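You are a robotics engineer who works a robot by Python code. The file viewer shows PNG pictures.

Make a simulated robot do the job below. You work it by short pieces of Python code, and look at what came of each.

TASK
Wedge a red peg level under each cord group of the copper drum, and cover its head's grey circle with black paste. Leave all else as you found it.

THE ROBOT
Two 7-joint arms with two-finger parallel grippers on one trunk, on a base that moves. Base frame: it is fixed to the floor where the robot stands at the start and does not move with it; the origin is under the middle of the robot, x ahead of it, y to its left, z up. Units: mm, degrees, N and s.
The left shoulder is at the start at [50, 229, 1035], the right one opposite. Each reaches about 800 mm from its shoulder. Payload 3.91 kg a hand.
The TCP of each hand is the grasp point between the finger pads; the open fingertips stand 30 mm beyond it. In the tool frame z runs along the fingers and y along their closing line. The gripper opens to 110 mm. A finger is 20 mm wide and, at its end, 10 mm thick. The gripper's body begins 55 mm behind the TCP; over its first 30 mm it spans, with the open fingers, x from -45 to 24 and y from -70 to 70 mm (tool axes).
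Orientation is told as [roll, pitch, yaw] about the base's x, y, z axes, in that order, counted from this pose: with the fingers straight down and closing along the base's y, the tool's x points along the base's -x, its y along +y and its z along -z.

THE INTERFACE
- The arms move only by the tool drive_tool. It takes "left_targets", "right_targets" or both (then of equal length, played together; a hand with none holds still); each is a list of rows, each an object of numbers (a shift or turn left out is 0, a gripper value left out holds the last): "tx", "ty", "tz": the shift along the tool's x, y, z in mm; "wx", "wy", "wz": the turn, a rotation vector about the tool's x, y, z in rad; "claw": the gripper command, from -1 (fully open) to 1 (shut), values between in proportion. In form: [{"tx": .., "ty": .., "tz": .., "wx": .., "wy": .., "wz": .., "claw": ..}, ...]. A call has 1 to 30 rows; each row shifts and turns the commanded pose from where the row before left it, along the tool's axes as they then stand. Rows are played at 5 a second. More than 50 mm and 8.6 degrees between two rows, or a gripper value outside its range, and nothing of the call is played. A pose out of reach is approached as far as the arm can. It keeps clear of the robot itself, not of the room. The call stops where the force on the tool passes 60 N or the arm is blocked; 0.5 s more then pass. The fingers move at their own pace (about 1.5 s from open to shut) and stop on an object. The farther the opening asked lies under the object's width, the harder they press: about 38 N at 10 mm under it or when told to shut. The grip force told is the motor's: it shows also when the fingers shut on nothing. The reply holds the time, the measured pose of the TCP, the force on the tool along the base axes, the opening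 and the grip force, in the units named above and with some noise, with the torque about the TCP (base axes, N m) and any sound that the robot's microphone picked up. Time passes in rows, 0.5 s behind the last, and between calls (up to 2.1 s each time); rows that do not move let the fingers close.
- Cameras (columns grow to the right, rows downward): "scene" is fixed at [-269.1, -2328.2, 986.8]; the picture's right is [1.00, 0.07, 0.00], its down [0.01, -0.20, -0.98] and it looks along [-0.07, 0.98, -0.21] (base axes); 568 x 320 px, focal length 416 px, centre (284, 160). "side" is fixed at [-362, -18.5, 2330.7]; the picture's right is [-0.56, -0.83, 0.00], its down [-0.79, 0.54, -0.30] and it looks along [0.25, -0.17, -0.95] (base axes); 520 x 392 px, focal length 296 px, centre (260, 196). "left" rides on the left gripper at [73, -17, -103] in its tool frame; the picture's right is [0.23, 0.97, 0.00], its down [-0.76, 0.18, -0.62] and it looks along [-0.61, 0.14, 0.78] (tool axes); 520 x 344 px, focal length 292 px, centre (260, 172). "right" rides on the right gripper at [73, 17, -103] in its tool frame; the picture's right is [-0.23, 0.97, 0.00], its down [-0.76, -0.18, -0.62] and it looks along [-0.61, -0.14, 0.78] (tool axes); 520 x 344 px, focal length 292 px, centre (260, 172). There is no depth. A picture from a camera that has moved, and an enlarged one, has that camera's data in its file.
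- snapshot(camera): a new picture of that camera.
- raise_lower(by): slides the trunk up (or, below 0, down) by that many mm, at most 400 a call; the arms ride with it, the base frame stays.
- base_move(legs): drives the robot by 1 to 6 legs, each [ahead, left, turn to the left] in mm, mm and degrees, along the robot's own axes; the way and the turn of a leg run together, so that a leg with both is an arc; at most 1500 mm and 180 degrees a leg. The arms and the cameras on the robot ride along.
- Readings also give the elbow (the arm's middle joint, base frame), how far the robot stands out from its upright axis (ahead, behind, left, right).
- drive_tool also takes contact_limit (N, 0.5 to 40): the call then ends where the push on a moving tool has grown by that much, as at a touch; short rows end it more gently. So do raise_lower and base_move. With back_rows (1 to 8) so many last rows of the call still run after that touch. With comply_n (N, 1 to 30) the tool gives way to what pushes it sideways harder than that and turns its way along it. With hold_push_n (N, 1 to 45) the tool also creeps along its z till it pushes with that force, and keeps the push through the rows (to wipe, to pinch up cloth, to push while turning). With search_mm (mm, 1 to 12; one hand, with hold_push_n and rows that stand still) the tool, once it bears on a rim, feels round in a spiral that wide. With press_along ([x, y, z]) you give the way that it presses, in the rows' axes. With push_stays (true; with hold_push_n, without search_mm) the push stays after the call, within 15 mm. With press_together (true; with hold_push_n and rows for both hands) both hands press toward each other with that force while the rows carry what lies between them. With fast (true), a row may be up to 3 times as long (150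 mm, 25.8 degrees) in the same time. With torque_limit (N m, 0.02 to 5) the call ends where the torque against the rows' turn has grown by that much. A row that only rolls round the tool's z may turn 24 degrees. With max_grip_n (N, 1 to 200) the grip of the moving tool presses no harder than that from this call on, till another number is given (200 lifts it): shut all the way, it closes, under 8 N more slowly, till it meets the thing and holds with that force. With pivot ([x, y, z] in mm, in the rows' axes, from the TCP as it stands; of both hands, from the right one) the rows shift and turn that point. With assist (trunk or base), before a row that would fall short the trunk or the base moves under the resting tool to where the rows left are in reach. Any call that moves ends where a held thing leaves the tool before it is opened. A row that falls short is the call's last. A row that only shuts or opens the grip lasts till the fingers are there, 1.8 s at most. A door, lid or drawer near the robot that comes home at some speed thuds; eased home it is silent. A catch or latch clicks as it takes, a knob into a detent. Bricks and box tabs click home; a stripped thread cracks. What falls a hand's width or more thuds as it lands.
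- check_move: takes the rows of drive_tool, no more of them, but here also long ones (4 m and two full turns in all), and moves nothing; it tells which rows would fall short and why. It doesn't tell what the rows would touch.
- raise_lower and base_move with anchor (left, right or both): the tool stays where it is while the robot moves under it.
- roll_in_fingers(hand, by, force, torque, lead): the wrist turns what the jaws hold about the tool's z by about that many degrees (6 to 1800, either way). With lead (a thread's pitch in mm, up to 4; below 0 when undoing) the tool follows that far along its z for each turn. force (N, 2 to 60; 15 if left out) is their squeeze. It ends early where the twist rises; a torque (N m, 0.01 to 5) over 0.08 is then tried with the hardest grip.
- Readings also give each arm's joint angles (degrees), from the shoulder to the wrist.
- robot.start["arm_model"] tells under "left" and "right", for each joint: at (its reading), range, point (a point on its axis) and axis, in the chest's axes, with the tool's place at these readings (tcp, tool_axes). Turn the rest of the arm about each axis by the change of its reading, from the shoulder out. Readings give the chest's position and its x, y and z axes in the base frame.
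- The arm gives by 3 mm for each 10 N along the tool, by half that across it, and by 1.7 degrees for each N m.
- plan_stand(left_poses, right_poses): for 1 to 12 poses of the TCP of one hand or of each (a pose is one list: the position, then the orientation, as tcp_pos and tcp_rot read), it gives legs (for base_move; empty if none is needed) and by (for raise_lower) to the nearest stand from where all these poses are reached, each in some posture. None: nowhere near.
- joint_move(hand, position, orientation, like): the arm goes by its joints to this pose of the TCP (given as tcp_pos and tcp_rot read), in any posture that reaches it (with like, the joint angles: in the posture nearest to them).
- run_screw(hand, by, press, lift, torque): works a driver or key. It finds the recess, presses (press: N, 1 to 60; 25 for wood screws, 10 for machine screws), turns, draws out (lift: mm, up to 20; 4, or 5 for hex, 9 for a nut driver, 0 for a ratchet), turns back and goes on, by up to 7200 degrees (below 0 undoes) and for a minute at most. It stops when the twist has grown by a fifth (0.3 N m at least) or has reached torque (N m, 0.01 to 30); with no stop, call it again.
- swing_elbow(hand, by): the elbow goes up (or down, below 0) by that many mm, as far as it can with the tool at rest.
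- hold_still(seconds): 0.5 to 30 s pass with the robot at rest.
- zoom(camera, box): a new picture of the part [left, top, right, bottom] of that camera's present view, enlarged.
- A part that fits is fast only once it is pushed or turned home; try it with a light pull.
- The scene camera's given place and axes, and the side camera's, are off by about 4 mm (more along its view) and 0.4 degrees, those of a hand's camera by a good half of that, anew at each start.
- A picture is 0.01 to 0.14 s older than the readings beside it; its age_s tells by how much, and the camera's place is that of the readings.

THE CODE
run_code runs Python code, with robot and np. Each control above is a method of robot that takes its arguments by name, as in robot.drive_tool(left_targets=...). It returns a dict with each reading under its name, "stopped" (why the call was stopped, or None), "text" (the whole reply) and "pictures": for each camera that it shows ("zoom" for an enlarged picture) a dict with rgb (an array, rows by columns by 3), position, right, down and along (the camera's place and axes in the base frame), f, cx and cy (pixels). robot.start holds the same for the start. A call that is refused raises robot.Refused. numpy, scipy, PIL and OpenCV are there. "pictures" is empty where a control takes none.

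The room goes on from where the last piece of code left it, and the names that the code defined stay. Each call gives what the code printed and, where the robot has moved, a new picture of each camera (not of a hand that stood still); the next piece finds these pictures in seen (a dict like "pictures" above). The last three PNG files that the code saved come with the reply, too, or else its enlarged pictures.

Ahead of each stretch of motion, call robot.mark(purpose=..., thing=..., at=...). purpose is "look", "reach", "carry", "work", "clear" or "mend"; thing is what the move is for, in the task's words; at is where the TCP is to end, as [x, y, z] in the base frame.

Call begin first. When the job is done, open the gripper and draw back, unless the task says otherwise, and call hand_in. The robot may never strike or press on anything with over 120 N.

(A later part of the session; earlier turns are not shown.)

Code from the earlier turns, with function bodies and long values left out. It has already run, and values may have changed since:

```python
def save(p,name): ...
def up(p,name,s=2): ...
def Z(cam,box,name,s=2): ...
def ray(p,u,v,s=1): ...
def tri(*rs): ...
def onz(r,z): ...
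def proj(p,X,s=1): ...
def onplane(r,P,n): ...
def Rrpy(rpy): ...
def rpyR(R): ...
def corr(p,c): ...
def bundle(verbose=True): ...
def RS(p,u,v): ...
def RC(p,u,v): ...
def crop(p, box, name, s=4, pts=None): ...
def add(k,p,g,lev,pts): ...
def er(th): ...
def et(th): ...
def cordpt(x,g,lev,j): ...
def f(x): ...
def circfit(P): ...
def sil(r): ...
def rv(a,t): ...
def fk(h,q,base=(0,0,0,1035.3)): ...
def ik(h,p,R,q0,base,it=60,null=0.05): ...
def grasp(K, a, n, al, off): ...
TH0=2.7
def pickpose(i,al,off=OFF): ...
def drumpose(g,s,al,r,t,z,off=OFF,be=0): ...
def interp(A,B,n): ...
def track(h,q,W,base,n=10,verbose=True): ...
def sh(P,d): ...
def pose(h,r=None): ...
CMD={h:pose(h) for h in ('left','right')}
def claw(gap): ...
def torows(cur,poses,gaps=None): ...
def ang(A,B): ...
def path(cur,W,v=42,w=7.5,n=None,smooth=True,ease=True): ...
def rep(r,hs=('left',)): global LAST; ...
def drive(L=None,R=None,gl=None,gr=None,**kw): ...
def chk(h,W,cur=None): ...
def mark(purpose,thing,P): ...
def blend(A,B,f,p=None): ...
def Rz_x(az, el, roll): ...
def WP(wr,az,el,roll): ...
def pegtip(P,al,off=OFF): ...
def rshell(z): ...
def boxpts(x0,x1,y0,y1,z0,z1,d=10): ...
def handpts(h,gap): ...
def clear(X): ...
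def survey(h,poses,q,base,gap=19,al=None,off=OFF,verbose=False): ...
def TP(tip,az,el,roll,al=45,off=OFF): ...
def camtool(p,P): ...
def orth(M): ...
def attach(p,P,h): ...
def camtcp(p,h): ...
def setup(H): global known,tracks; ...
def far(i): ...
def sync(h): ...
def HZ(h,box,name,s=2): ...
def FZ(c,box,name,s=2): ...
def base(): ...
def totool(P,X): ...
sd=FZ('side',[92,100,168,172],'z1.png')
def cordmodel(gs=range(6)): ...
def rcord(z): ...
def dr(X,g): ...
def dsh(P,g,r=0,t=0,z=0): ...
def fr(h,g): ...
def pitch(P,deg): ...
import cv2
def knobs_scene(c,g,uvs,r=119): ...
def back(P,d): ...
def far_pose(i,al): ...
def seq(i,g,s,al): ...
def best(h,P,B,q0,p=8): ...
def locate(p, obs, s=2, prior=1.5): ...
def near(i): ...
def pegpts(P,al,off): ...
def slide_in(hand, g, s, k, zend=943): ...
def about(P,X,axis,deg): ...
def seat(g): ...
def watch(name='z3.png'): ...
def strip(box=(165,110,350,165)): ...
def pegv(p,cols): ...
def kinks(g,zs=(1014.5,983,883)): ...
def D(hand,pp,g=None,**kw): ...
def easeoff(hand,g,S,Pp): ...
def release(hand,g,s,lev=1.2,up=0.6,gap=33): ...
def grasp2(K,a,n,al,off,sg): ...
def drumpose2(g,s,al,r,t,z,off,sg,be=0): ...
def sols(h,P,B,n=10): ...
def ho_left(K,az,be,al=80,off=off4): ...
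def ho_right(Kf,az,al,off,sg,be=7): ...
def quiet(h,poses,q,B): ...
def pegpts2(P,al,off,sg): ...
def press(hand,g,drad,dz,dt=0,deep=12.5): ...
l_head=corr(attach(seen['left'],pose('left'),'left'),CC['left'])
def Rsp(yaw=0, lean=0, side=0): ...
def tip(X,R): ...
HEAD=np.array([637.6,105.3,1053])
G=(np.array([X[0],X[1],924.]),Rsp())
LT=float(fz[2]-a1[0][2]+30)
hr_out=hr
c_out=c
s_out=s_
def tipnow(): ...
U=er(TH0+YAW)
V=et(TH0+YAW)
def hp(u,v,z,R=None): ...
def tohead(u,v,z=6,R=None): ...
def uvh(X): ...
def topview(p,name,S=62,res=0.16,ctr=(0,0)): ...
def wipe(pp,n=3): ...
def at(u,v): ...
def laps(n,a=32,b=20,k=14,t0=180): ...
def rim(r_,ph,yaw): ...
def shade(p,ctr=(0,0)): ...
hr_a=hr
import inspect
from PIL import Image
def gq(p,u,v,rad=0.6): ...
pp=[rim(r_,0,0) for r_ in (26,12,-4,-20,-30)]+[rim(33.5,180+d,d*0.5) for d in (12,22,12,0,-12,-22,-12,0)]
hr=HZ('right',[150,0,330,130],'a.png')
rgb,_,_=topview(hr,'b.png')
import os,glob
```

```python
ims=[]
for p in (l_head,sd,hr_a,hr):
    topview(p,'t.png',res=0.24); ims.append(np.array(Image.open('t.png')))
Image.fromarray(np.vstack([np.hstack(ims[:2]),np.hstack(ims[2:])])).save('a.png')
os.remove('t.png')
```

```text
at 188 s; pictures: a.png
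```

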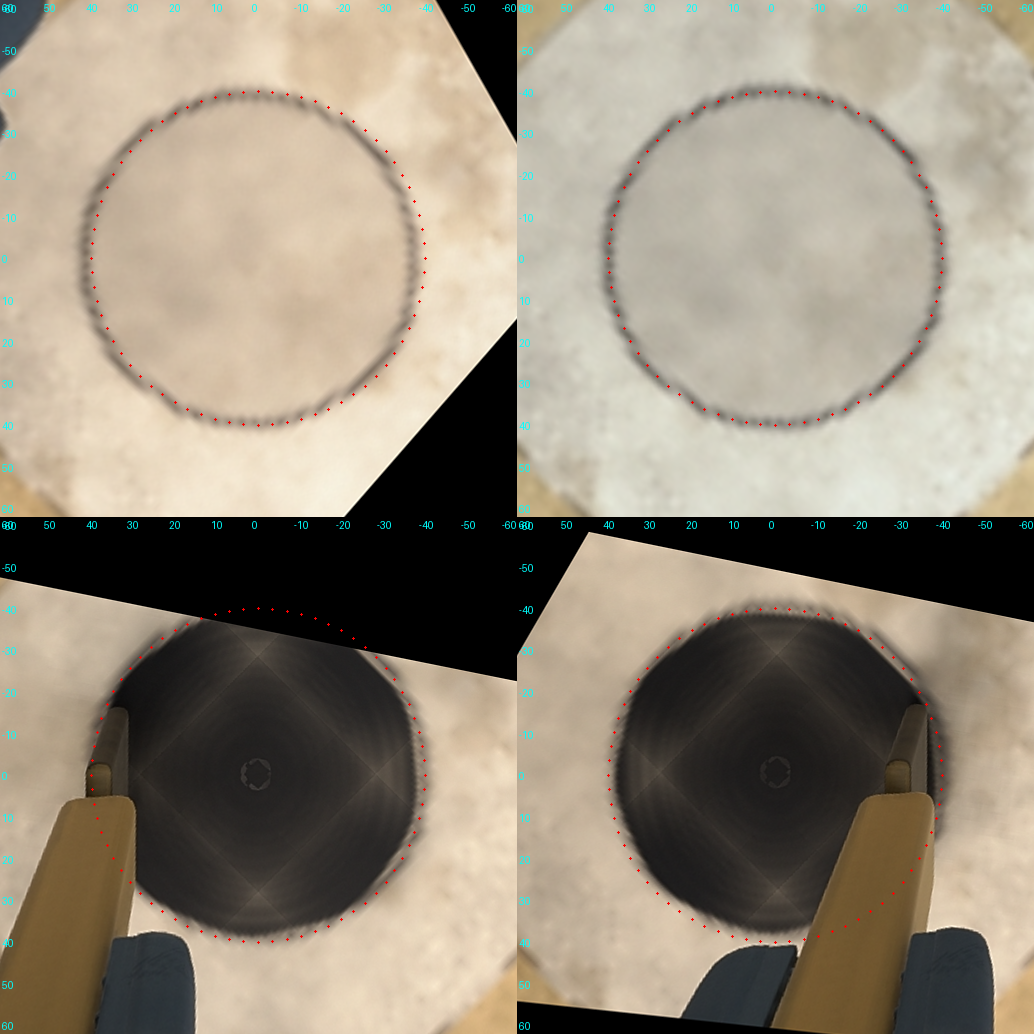

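```python
t0=CMD['right'][0]+CMD['right'][1][:,2]*LT; print(t0, G, TH0)
A1=tip([t0[0],t0[1]-1,1068],Rsp(45,12))
A2=tip([618,40,1092],Rsp(40,10))
p1=path(CMD['right'],[A1,A2],v=25)
HOV=sh(G,[-0.5,0,50])
p2=path(A2,[tip([650,-50,1088],Rsp(25,6)),tip([676,-125,1020],Rsp(10,2)),sh(G,[-0.5,0,110]),HOV])
print(len(p1),len(p2)); print(chk('right',p1+p2)['text'][:300])
for P in p1+p2:
    T=P[0]+P[1][:,2]*LT; print(np.round(T), round(np.linalg.norm(T[:2]-HEAD[:2])))
survey('right',p1+p2,[115.1, 43.3, -87.1, 112.6, -74.4, 93.0, 139.3],base(),13)
```

```text
[ 616.5   80.6 1051.3] (array([ 685.6, -152.8,  924. ]), array([[ 0., -1.,  0.],
       [-1., -0.,  0.],
       [ 0.,  0., -1.]])) 2.7
4 10
every row is in reach
every row is in reach
[ 616.   80. 1063.] 33
[ 616.   73. 1078.] 39
[ 617.   52. 1089.] 57
[ 618.   40. 1092.] 68
[ 627.   15. 1091.] 91
[ 642.  -28. 1090.] 133
[ 655.  -65. 1084.] 171
[ 668.  -99. 1057.] 207
[ 676. -124. 1022.] 232
[ 681. -138.  986.] 247
[ 685. -148.  944.] 258
[ 685. -153.  902.] 262
[ 685. -153.  860.] 262
[ 685. -153.  841.] 262
n 14 ikerr 0 near: [('fing-spat', 1, 13)] 
  qmin [ 104.   43. -113.  108.  -90.   80.  138.] qmax [128.  76. -87. 112. -67. 105. 148.]
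at 188 s; pictures: scene, side
```

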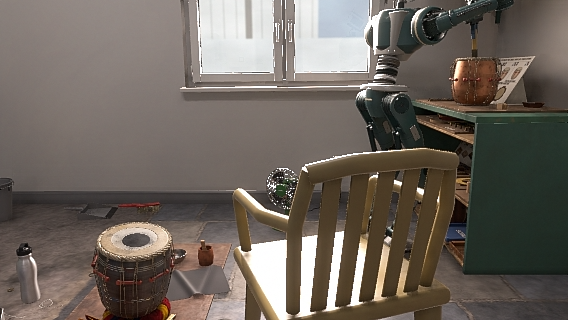

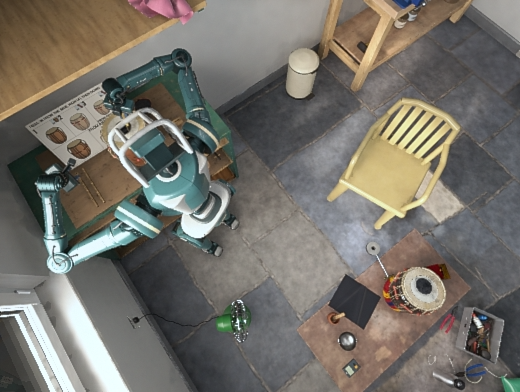

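```python
A2=tip([611,45,1088],Rsp(45,12))
p1=path(CMD['right'],[A1,A2],v=25)
mark('carry','spatula back to its block',G)
r=drive(R=p1)
hr_b=hr
hr=HZ('right',[120,20,300,150],'a.png')
rgb,_,_=topview(hr,'b.png'); shade(hr)
s_=FZ('side',[95,100,160,155],'c.png')
```

```text
t 189.4 stopped: None
  right [ 592.8   23.6 1217.3] [-12.    0.  137.6] d_cmd [ 0.3 -1.  -0.3] 0.1deg F [-0.3, 0.2, -0.5] T [0.03, 0.0, -0.03] gap 13.0 grip 38.4 
    q [118.8, 48.2, -83.8, 113.2, -69.5, 98.6, 136.6] elb [581.8, -288.7, 1307.7]
   ["right joints allow a turn about the tool's z of: [40.0, -310.0]", 'stops so far: 1']
centre 31 33 inner by corner [48, 55, 55, 47] corner [69, 66, 73, 67] sides [32, 37, 32, 31] white 75
at 189 s; pictures: scene, right, side, a.png, b.png, c.png
```

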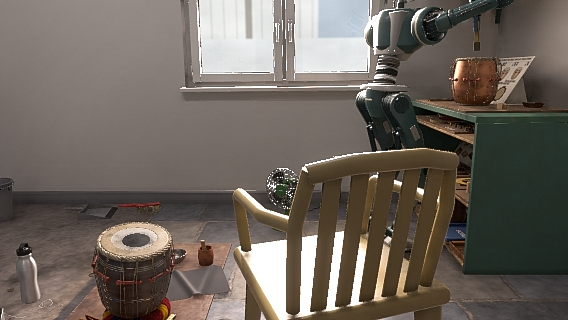

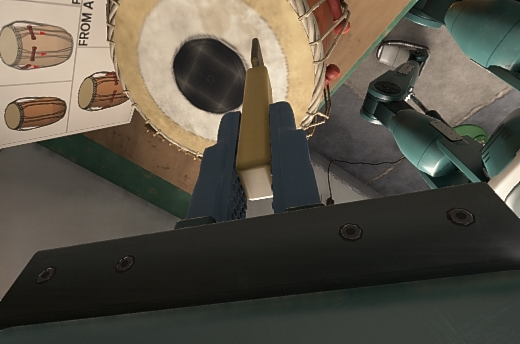

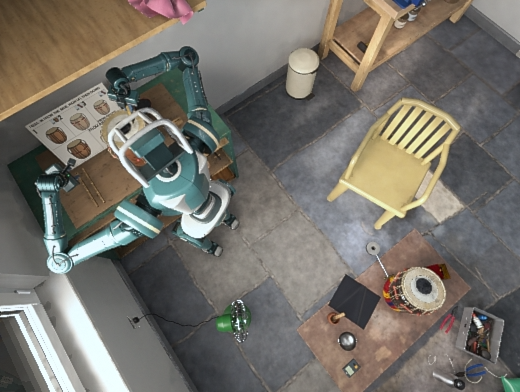

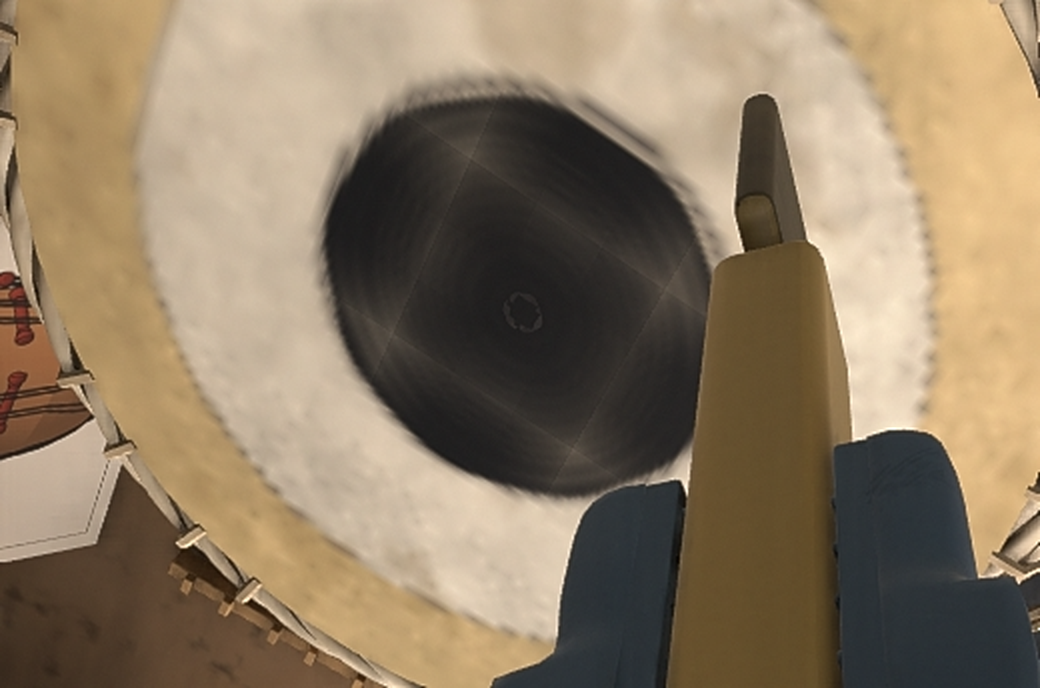

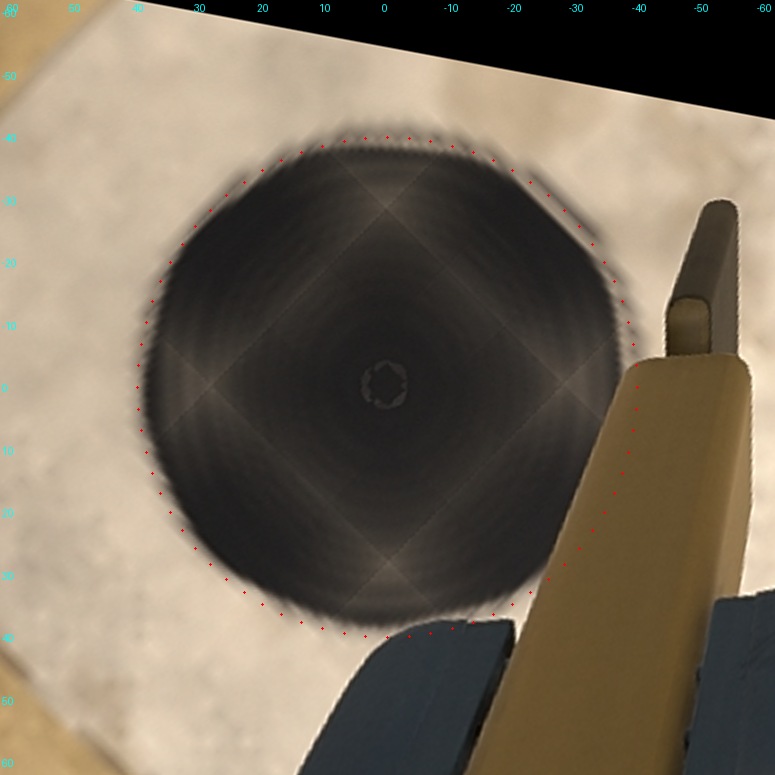

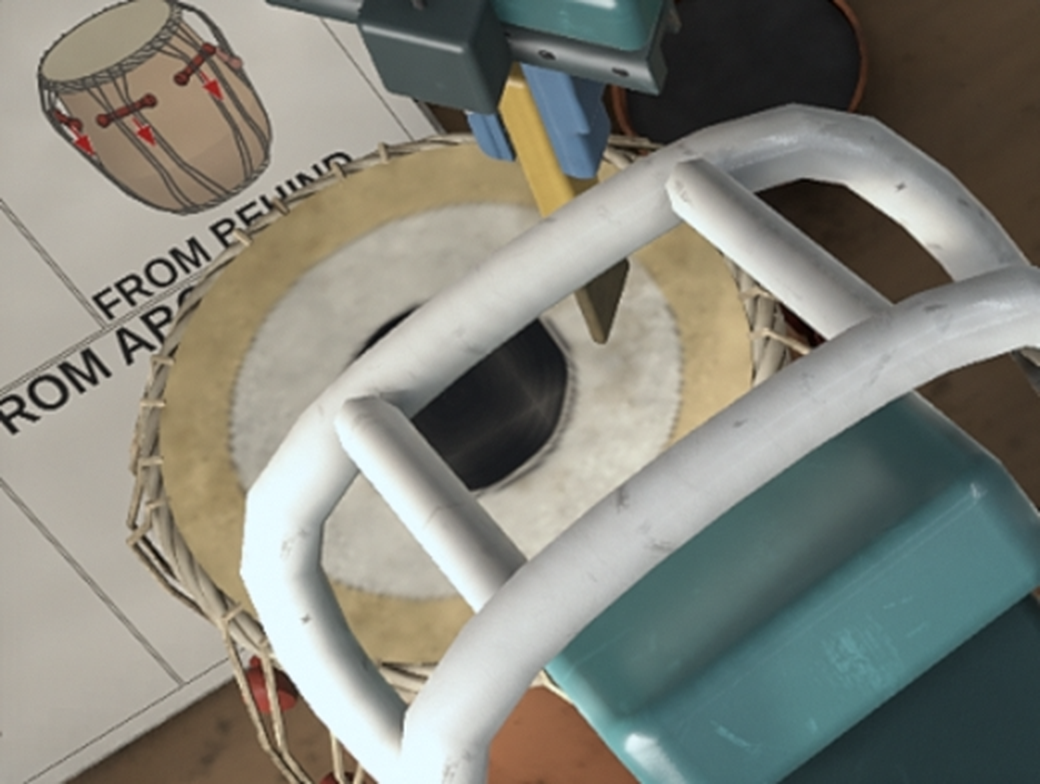

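```python
p2=path(CMD['right'],[tip([648,-50,1088],Rsp(25,6)),tip([676,-125,1020],Rsp(10,2)),sh(G,[-0.5,0,110]),HOV])
print(chk('right',p2)['text'][:100])
mark('carry','spatula back to its block',G)
r=drive(R=p2+[HOV])
hr_in=HZ('right',[170,0,370,170],'a.png')
c_in=FZ('scene',[485,75,545,112],'b.png')
s_in=FZ('side',[140,85,200,135],'c.png')
def side2(a,b,name):
    Image.fromarray(np.hstack([a['rgb'],b['rgb']])).resize((int(a['rgb'].shape[1]*3),int(a['rgb'].shape[0]*1.5)),Image.LANCZOS).save(name)
side2(hr_out,hr_in,'a.png'); side2(c_out,c_in,'b.png'); side2(s_out,s_in,'c.png')
```

```text
every row is in reach
every row is in reach
t 192.0 stopped: None
  right [ 682.8 -151.1  971.6] [ 0.1 -0.1 92.6] d_cmd [-2.3  1.7 -2.4] 0.2deg F [0.0, 0.6, 0.2] T [0.0, 0.0, -0.03] gap 13.0 grip 38.1 
    q [97.6, 75.7, -105.6, 111.7, -91.1, 81.7, 148.8] elb [522.9, -401.5, 1203.5]
   ["right joints allow a turn about the tool's z of: [20.0, -320.0]", 'stops so far: 1']
at 192 s; pictures: scene, right, side, a.png, b.png, c.png
```

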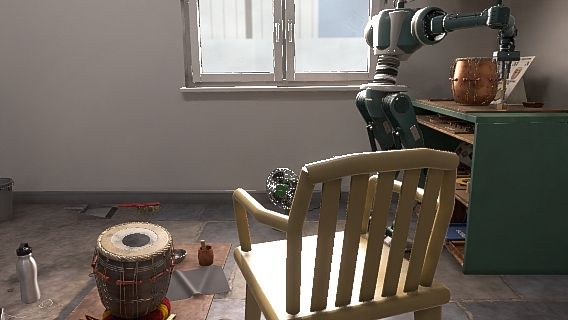

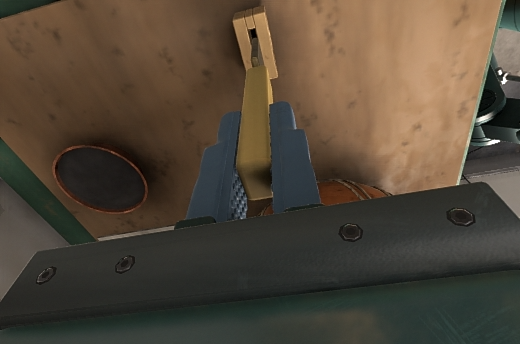

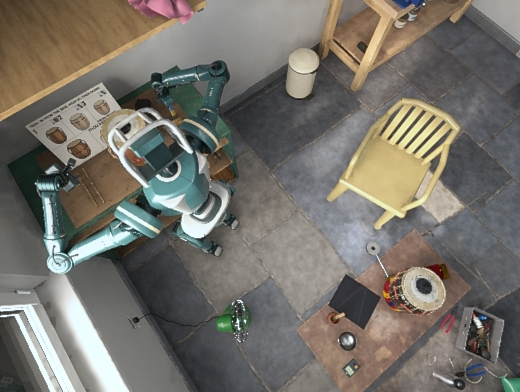

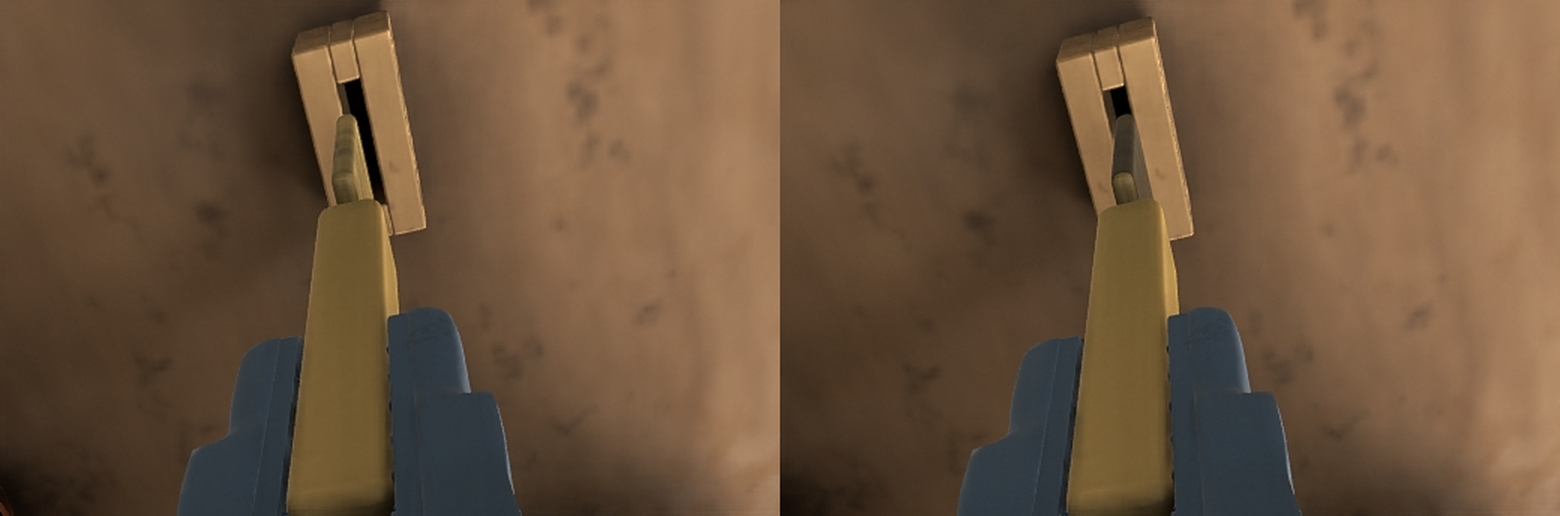

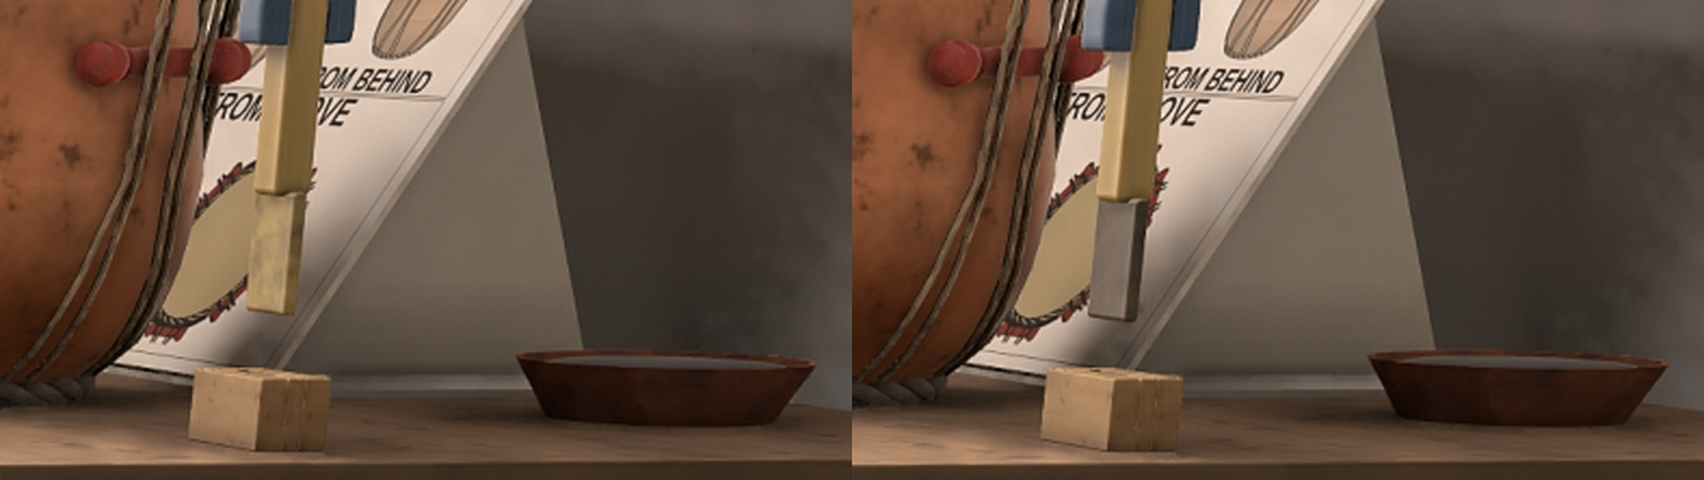

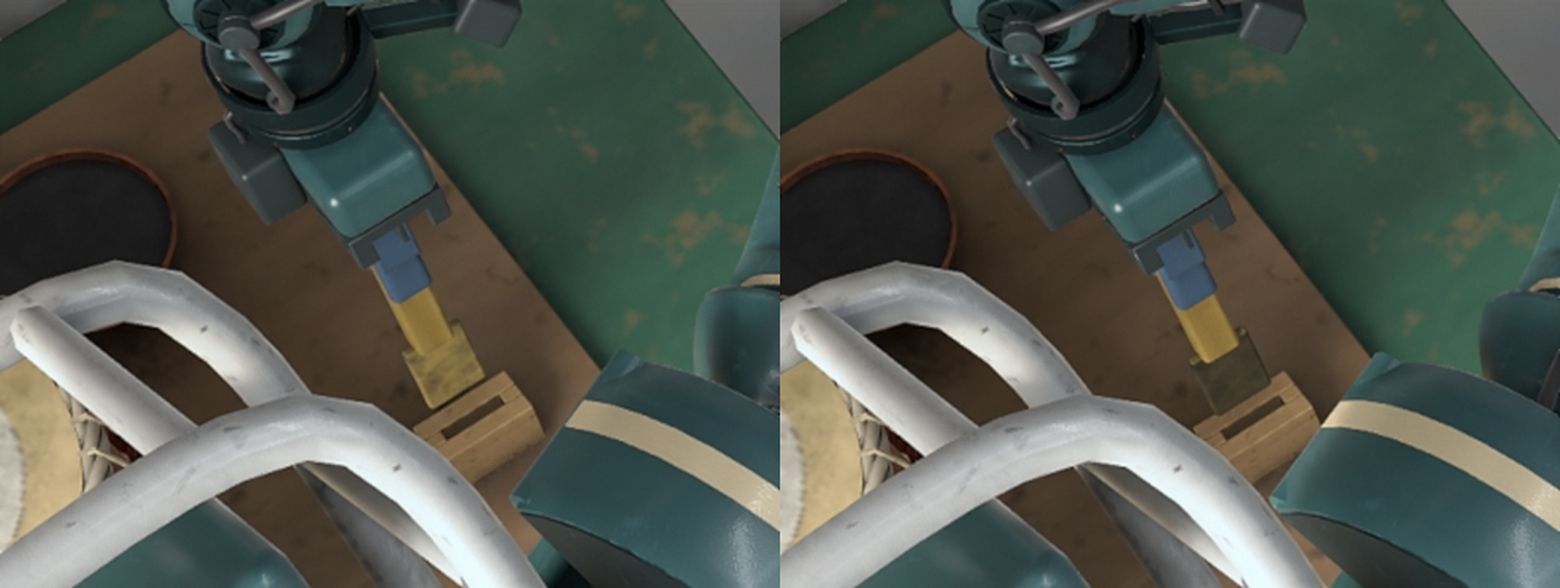

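```python
hz=HZ('right',[225,10,290,70],'a.png')
print(pose('right'))
sz=FZ('side',[162,108,188,128],'b.png')
cz=FZ('scene',[494,95,512,110],'c.png')
```

```text
(array([ 682.8, -151.1,  971.6]), array([[ 0., -1., -0.],
       [-1., -0.,  0.],
       [-0.,  0., -1.]]))
at 192 s; pictures: a.png, b.png, c.png
```

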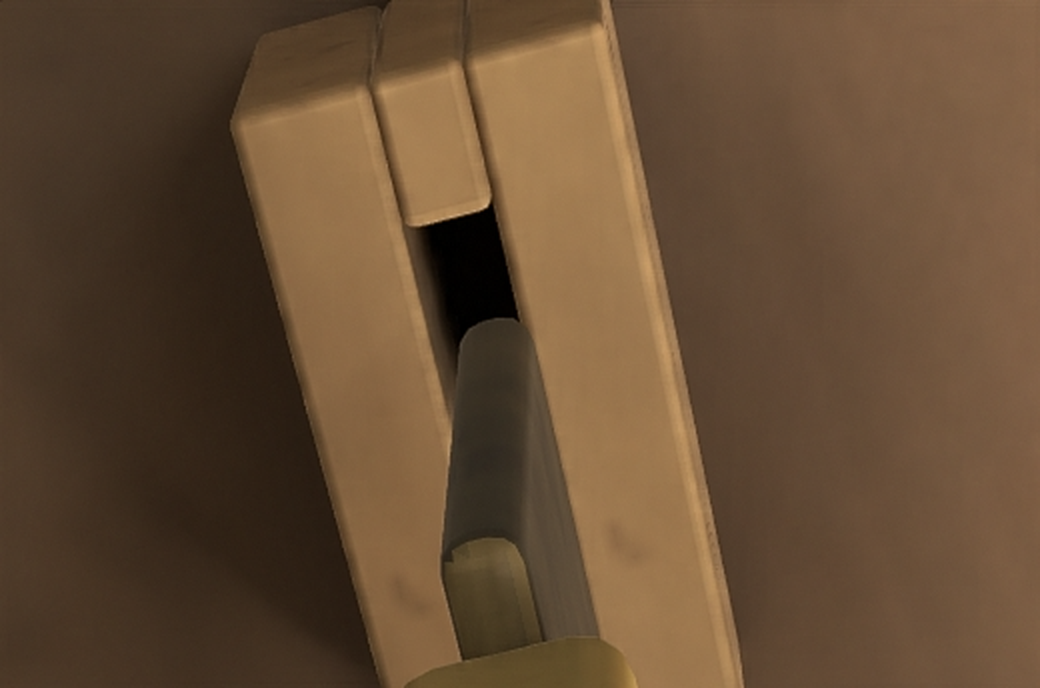

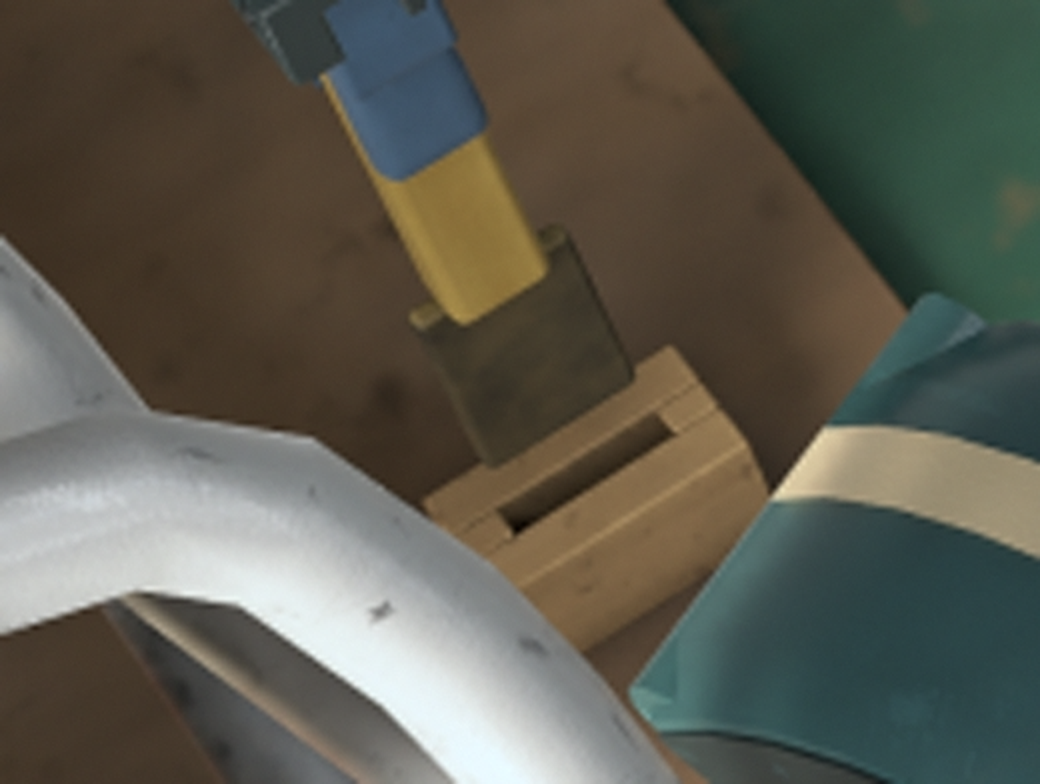

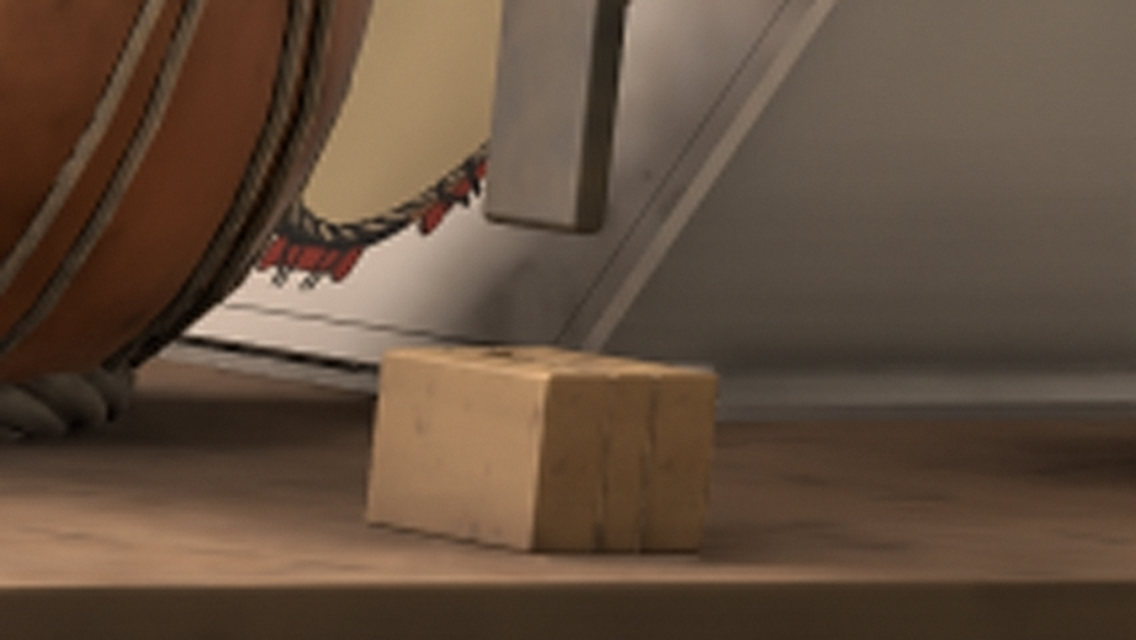

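```python
np.set_printoptions(precision=1,suppress=True)
ZT=820
def al(X): X=np.array(X)-np.array([685,-152.5,0]); return np.array([X@er(TH0),X@et(TH0),X[2]])
print('hand slot near',al(onz(ray(hz,406,226,2),ZT)),al(onz(ray(hz,493,204,2),ZT)))
for zb in (838,839,840):
    print(zb,'hand blade',al(onz(ray(hz,462,327,2),zb)),al(onz(ray(hz,527,314,2),zb)))
print('side slot',[al(onz(ray(sz,*p,2),ZT)) for p in ((498,511),(514,534),(657,411),(675,433))])
for zb in (838,839,840):
    print(zb,'side blade',[al(onz(ray(sz,*p,2),zb)) for p in ((491,469),(636,377))])
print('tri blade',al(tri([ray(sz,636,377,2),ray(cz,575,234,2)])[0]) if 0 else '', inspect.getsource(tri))
```

```text
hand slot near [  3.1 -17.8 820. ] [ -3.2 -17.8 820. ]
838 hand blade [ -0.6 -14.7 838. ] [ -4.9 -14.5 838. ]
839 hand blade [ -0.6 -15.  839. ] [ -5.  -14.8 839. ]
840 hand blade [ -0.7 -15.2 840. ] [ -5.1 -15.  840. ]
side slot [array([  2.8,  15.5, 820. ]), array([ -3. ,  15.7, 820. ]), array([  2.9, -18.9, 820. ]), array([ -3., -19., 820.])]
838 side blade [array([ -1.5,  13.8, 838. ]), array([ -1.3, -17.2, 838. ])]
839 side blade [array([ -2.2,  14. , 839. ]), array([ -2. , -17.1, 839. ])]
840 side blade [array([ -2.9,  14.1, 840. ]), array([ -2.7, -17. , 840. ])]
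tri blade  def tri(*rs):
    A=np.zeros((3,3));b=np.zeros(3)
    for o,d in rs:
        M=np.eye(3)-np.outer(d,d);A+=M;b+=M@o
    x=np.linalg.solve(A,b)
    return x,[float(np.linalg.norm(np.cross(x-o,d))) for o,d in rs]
at 192 s; pictures: none, as the robot has not moved
```

```python
d=2.5*er(TH0)-0.5*et(TH0)
c0=CMD['right']
r=drive(R=[sh(c0,d*0.7+[0,0,-9]),sh(c0,d+[0,0,-17])])
hz=HZ('right',[225,10,290,70],'a.png')
sz=FZ('side',[162,108,188,128],'b.png')
cz=FZ('scene',[494,95,512,110],'c.png')
```

```text
t 192.8 stopped: None
  right [ 685.2 -152.2  955.5] [ 0.1 -0.2 92.6] d_cmd [-2.4  1.  -1.5] 0.2deg F [-0.2, 0.6, 0.8] T [-0.02, -0.02, 0.0] gap 13.0 grip 38.1 
    q [95.5, 75.3, -106.3, 110.9, -92.5, 79.1, 148.5] elb [527.1, -402.9, 1203.6]
   ["right joints allow a turn about the tool's z of: [20.0, -320.0]", 'stops so far: 1']
at 193 s; pictures: scene, right, side, a.png, b.png, c.png
```

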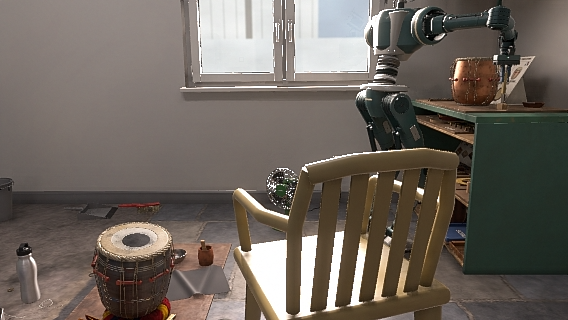

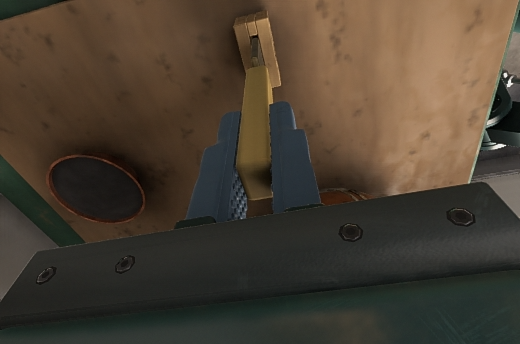

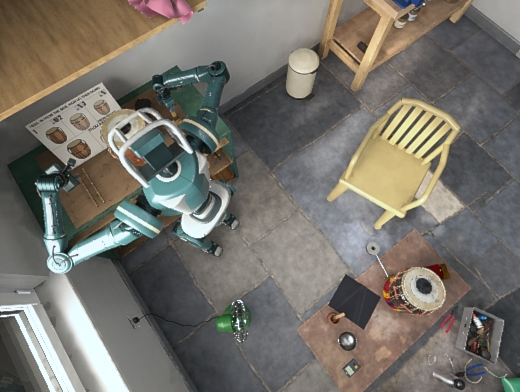

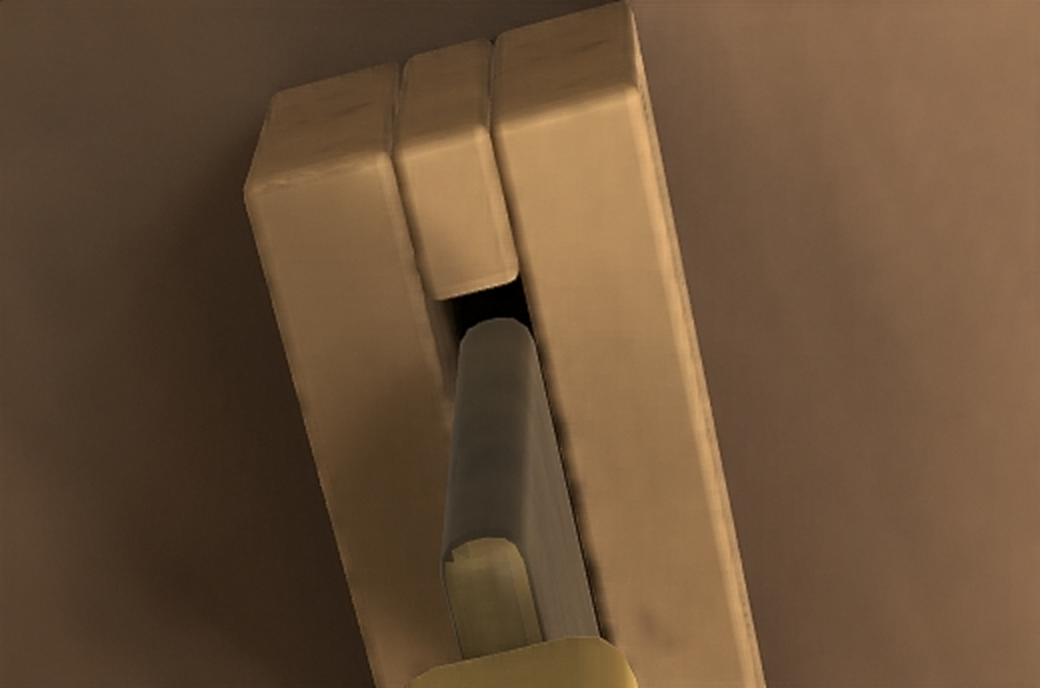

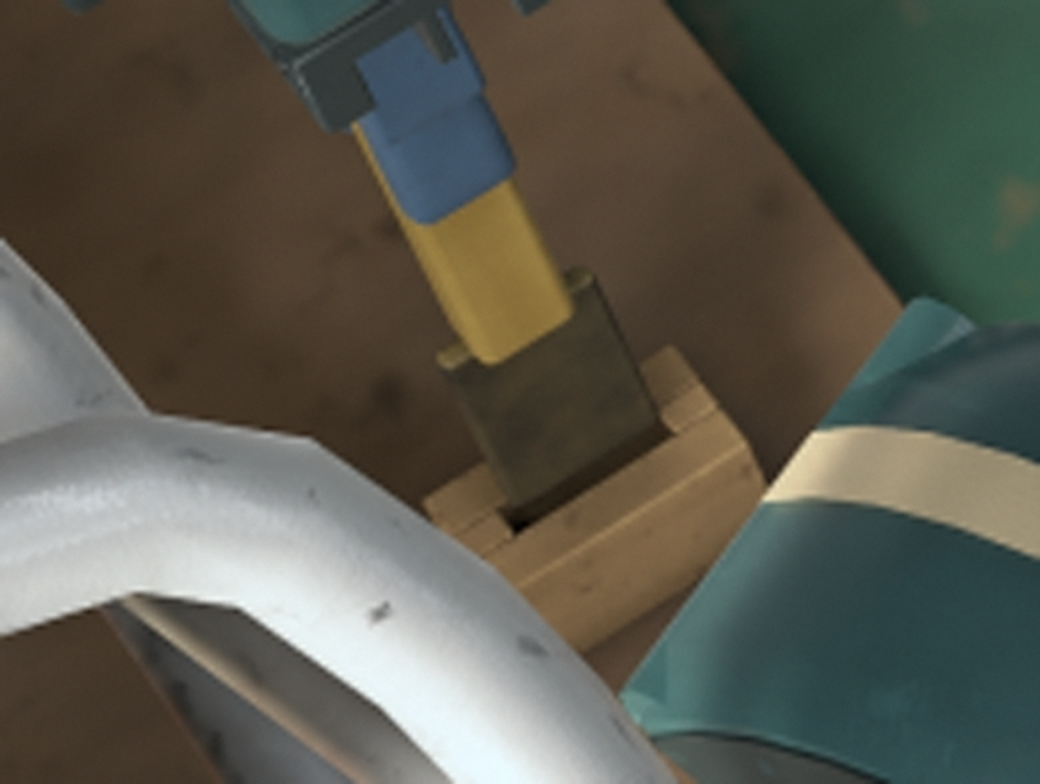

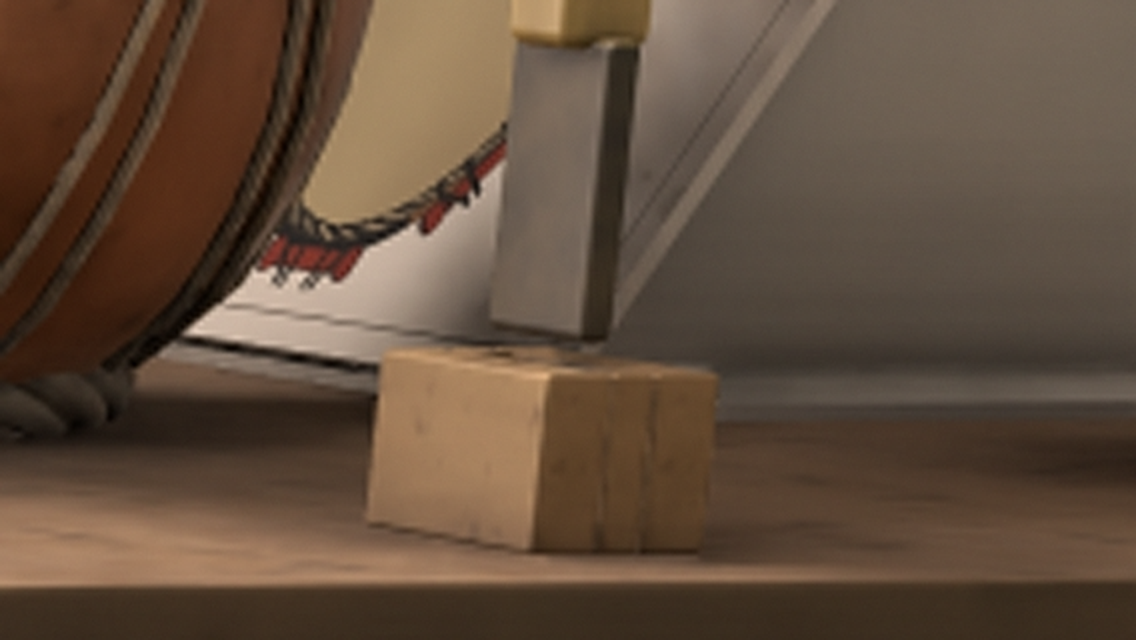

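```python
s0=(al(onz(ray(hz,427,303,2),ZT))+al(onz(ray(hz,521,280,2),ZT)))/2
b0=(al(onz(ray(hz,462,327,2),824))+al(onz(ray(hz,527,314,2),824)))/2
print(s0,b0,[al(onz(ray(sz,*p,2),824)) for p in ((516,510),(660,421))])
da=float(np.clip(s0[0]-b0[0],-1,1)); dt=float(np.clip(s0[1]+1.3-b0[1],-0.5,0.5)); print(da,dt)
d=da*er(TH0)+dt*et(TH0); c0=CMD['right']
pp=[sh(c0,d+[0,0,-z]) for z in (2,5,10,15,20,25,28,30,32,33.5,35)]
r=drive(R=pp,contact_limit=3)
hz=HZ('right',[225,10,290,70],'a.png')
cz=FZ('scene',[485,75,545,112],'c.png')
```

```text
[  0.6 -17.2 820. ] [ -0.5 -16.1 824. ] [array([ -1.7,  13.2, 824. ]), array([ -2. , -17.7, 824. ])]
1.0 0.20363003125252277
t 195.5 stopped: stopped in row 11 (right hand): the force on the tool changed by as much as was asked; the commanded pose now lies on the row's line, as far along as the tool got
  right [ 686.5 -152.4  924.2] [ 0.1 -0.2 92.6] d_cmd [-2.1  0.5  2.2] 0.2deg F [-0.3, 0.0, -0.2] T [0.02, 0.01, 0.0] gap 13.0 grip 37.8 
    q [91.4, 74.1, -107.6, 109.2, -94.9, 74.5, 148.6] elb [530.4, -394.8, 1194.8]
   ["right joints allow a turn about the tool's z of: [20.0, -320.0]", 'stops so far: 1', "stopped in row 11 (right hand): the force on the tool changed by as much as was asked; the commanded pose now lies on the row's line, as far along as the tool got"]
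at 195 s; pictures: scene, right, side, a.png, c.png
```

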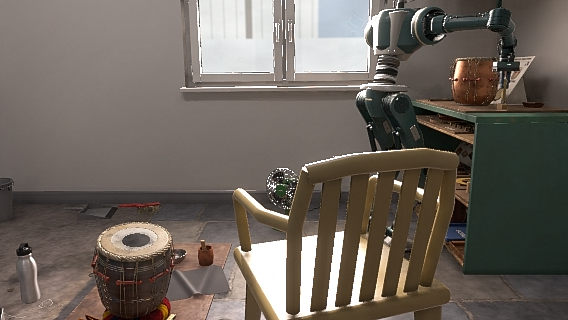

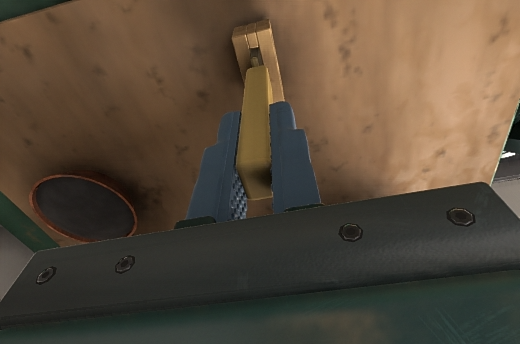

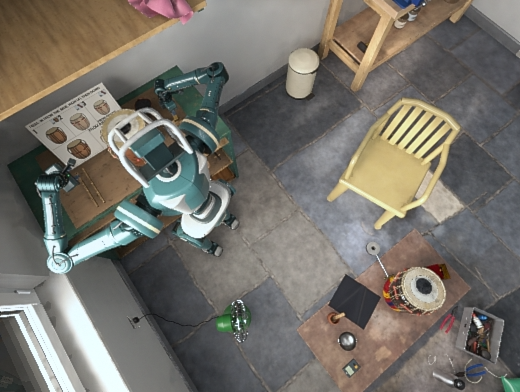

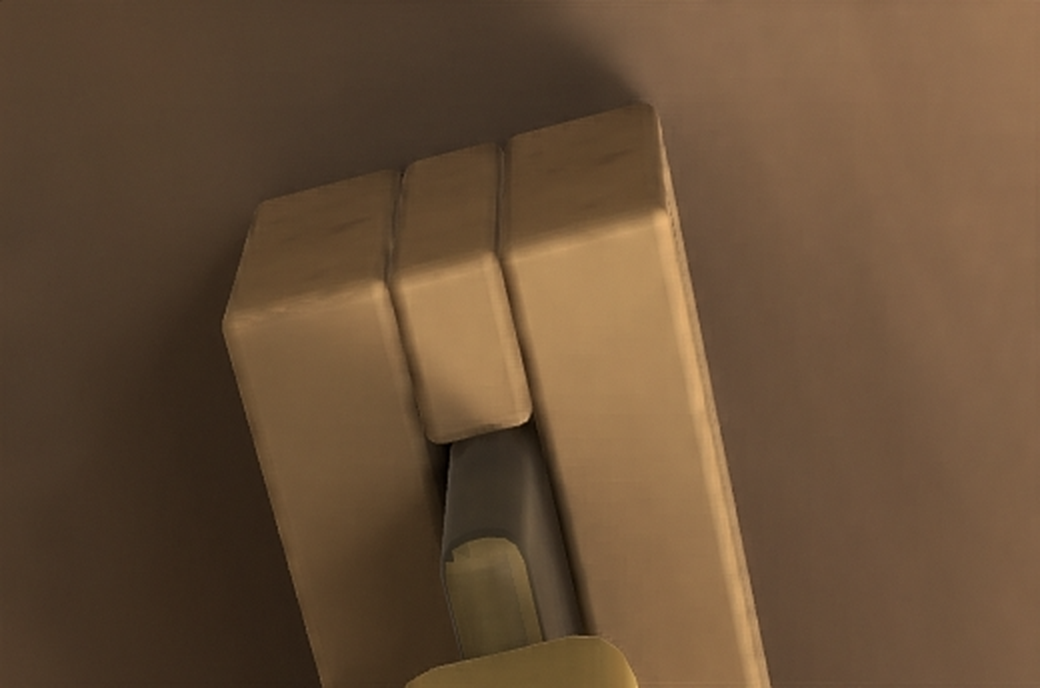

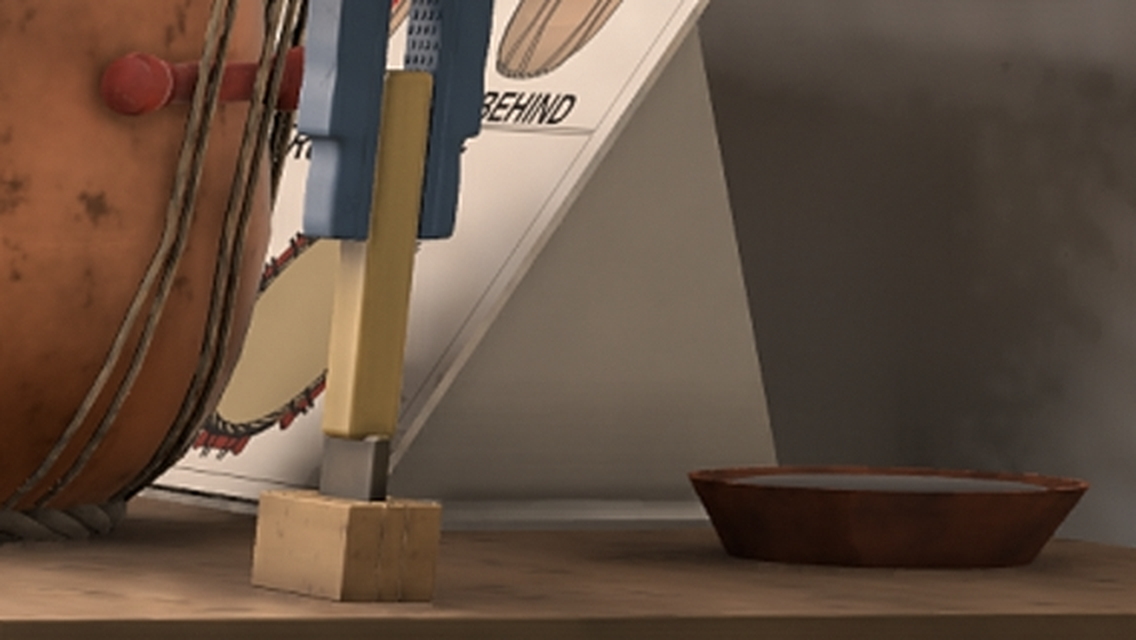

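```python
c0=CMD['right']
END=sh(c0,[-45,-45,190])
pp=[c0,c0]+path(c0,[sh(c0,[0,0,30]),sh(c0,[0,0,75]),END],v=35)
print(chk('right',pp)['text'][:100])
survey('right',pp,[91.4, 74.1, -107.6, 109.2, -94.9, 74.5, 148.6],base(),110)
mark('clear','spatula',END)
r=drive(R=pp,gr=[70,70]+[70,70,70]+[110]*(len(pp)-5),L=[CMD['left']]*len(pp),gl=[70]*5+[110]*(len(pp)-5))
cz=FZ('scene',[440,45,550,115],'a.png')
sz=FZ('side',[85,85,200,175],'b.png')
```

```text
every row is in reach
every row is in reach
n 9 ikerr 0 near: [('body-spat', 26, 0), ('fing-spat', 39, 0)] 
  qmin [  90.   75. -107.  109.  -95.   75.  147.] qmax [110.  86. -90. 118. -79. 107. 148.]
t 198.4 stopped: None
  left [ 470.7  375.3 1171.2] [-32.5  10.3  92.9] d_cmd [-0.1  0.7 -1.2] 0.2deg F [-0.4, -0.7, -0.1] T [0.0, 0.01, -0.01] gap 110.1 grip 0.0 
    q [75.3, 58.3, -44.5, 122.7, 87.6, -90.7, 131.0] elb [159.8, 542.4, 1166.8]
  right [ 640.6 -198.2 1112.4] [ 0.  -0.3 92.5] d_cmd [-0.9 -0.8 -1.8] 0.2deg F [0.1, -0.3, -0.6] T [0.01, 0.01, 0.02] gap 110.1 grip 0.2 
    q [109.0, 85.7, -89.1, 118.5, -78.8, 106.4, 147.4] elb [481.5, -438.0, 1211.9]
   ["left joints allow a turn about the tool's z of: [300.0, -40.0]", "right joints allow a turn about the tool's z of: [20.0, -320.0]", 'stops so far: 1']
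at 198 s; pictures: scene, right, left, side, a.png, b.png
```

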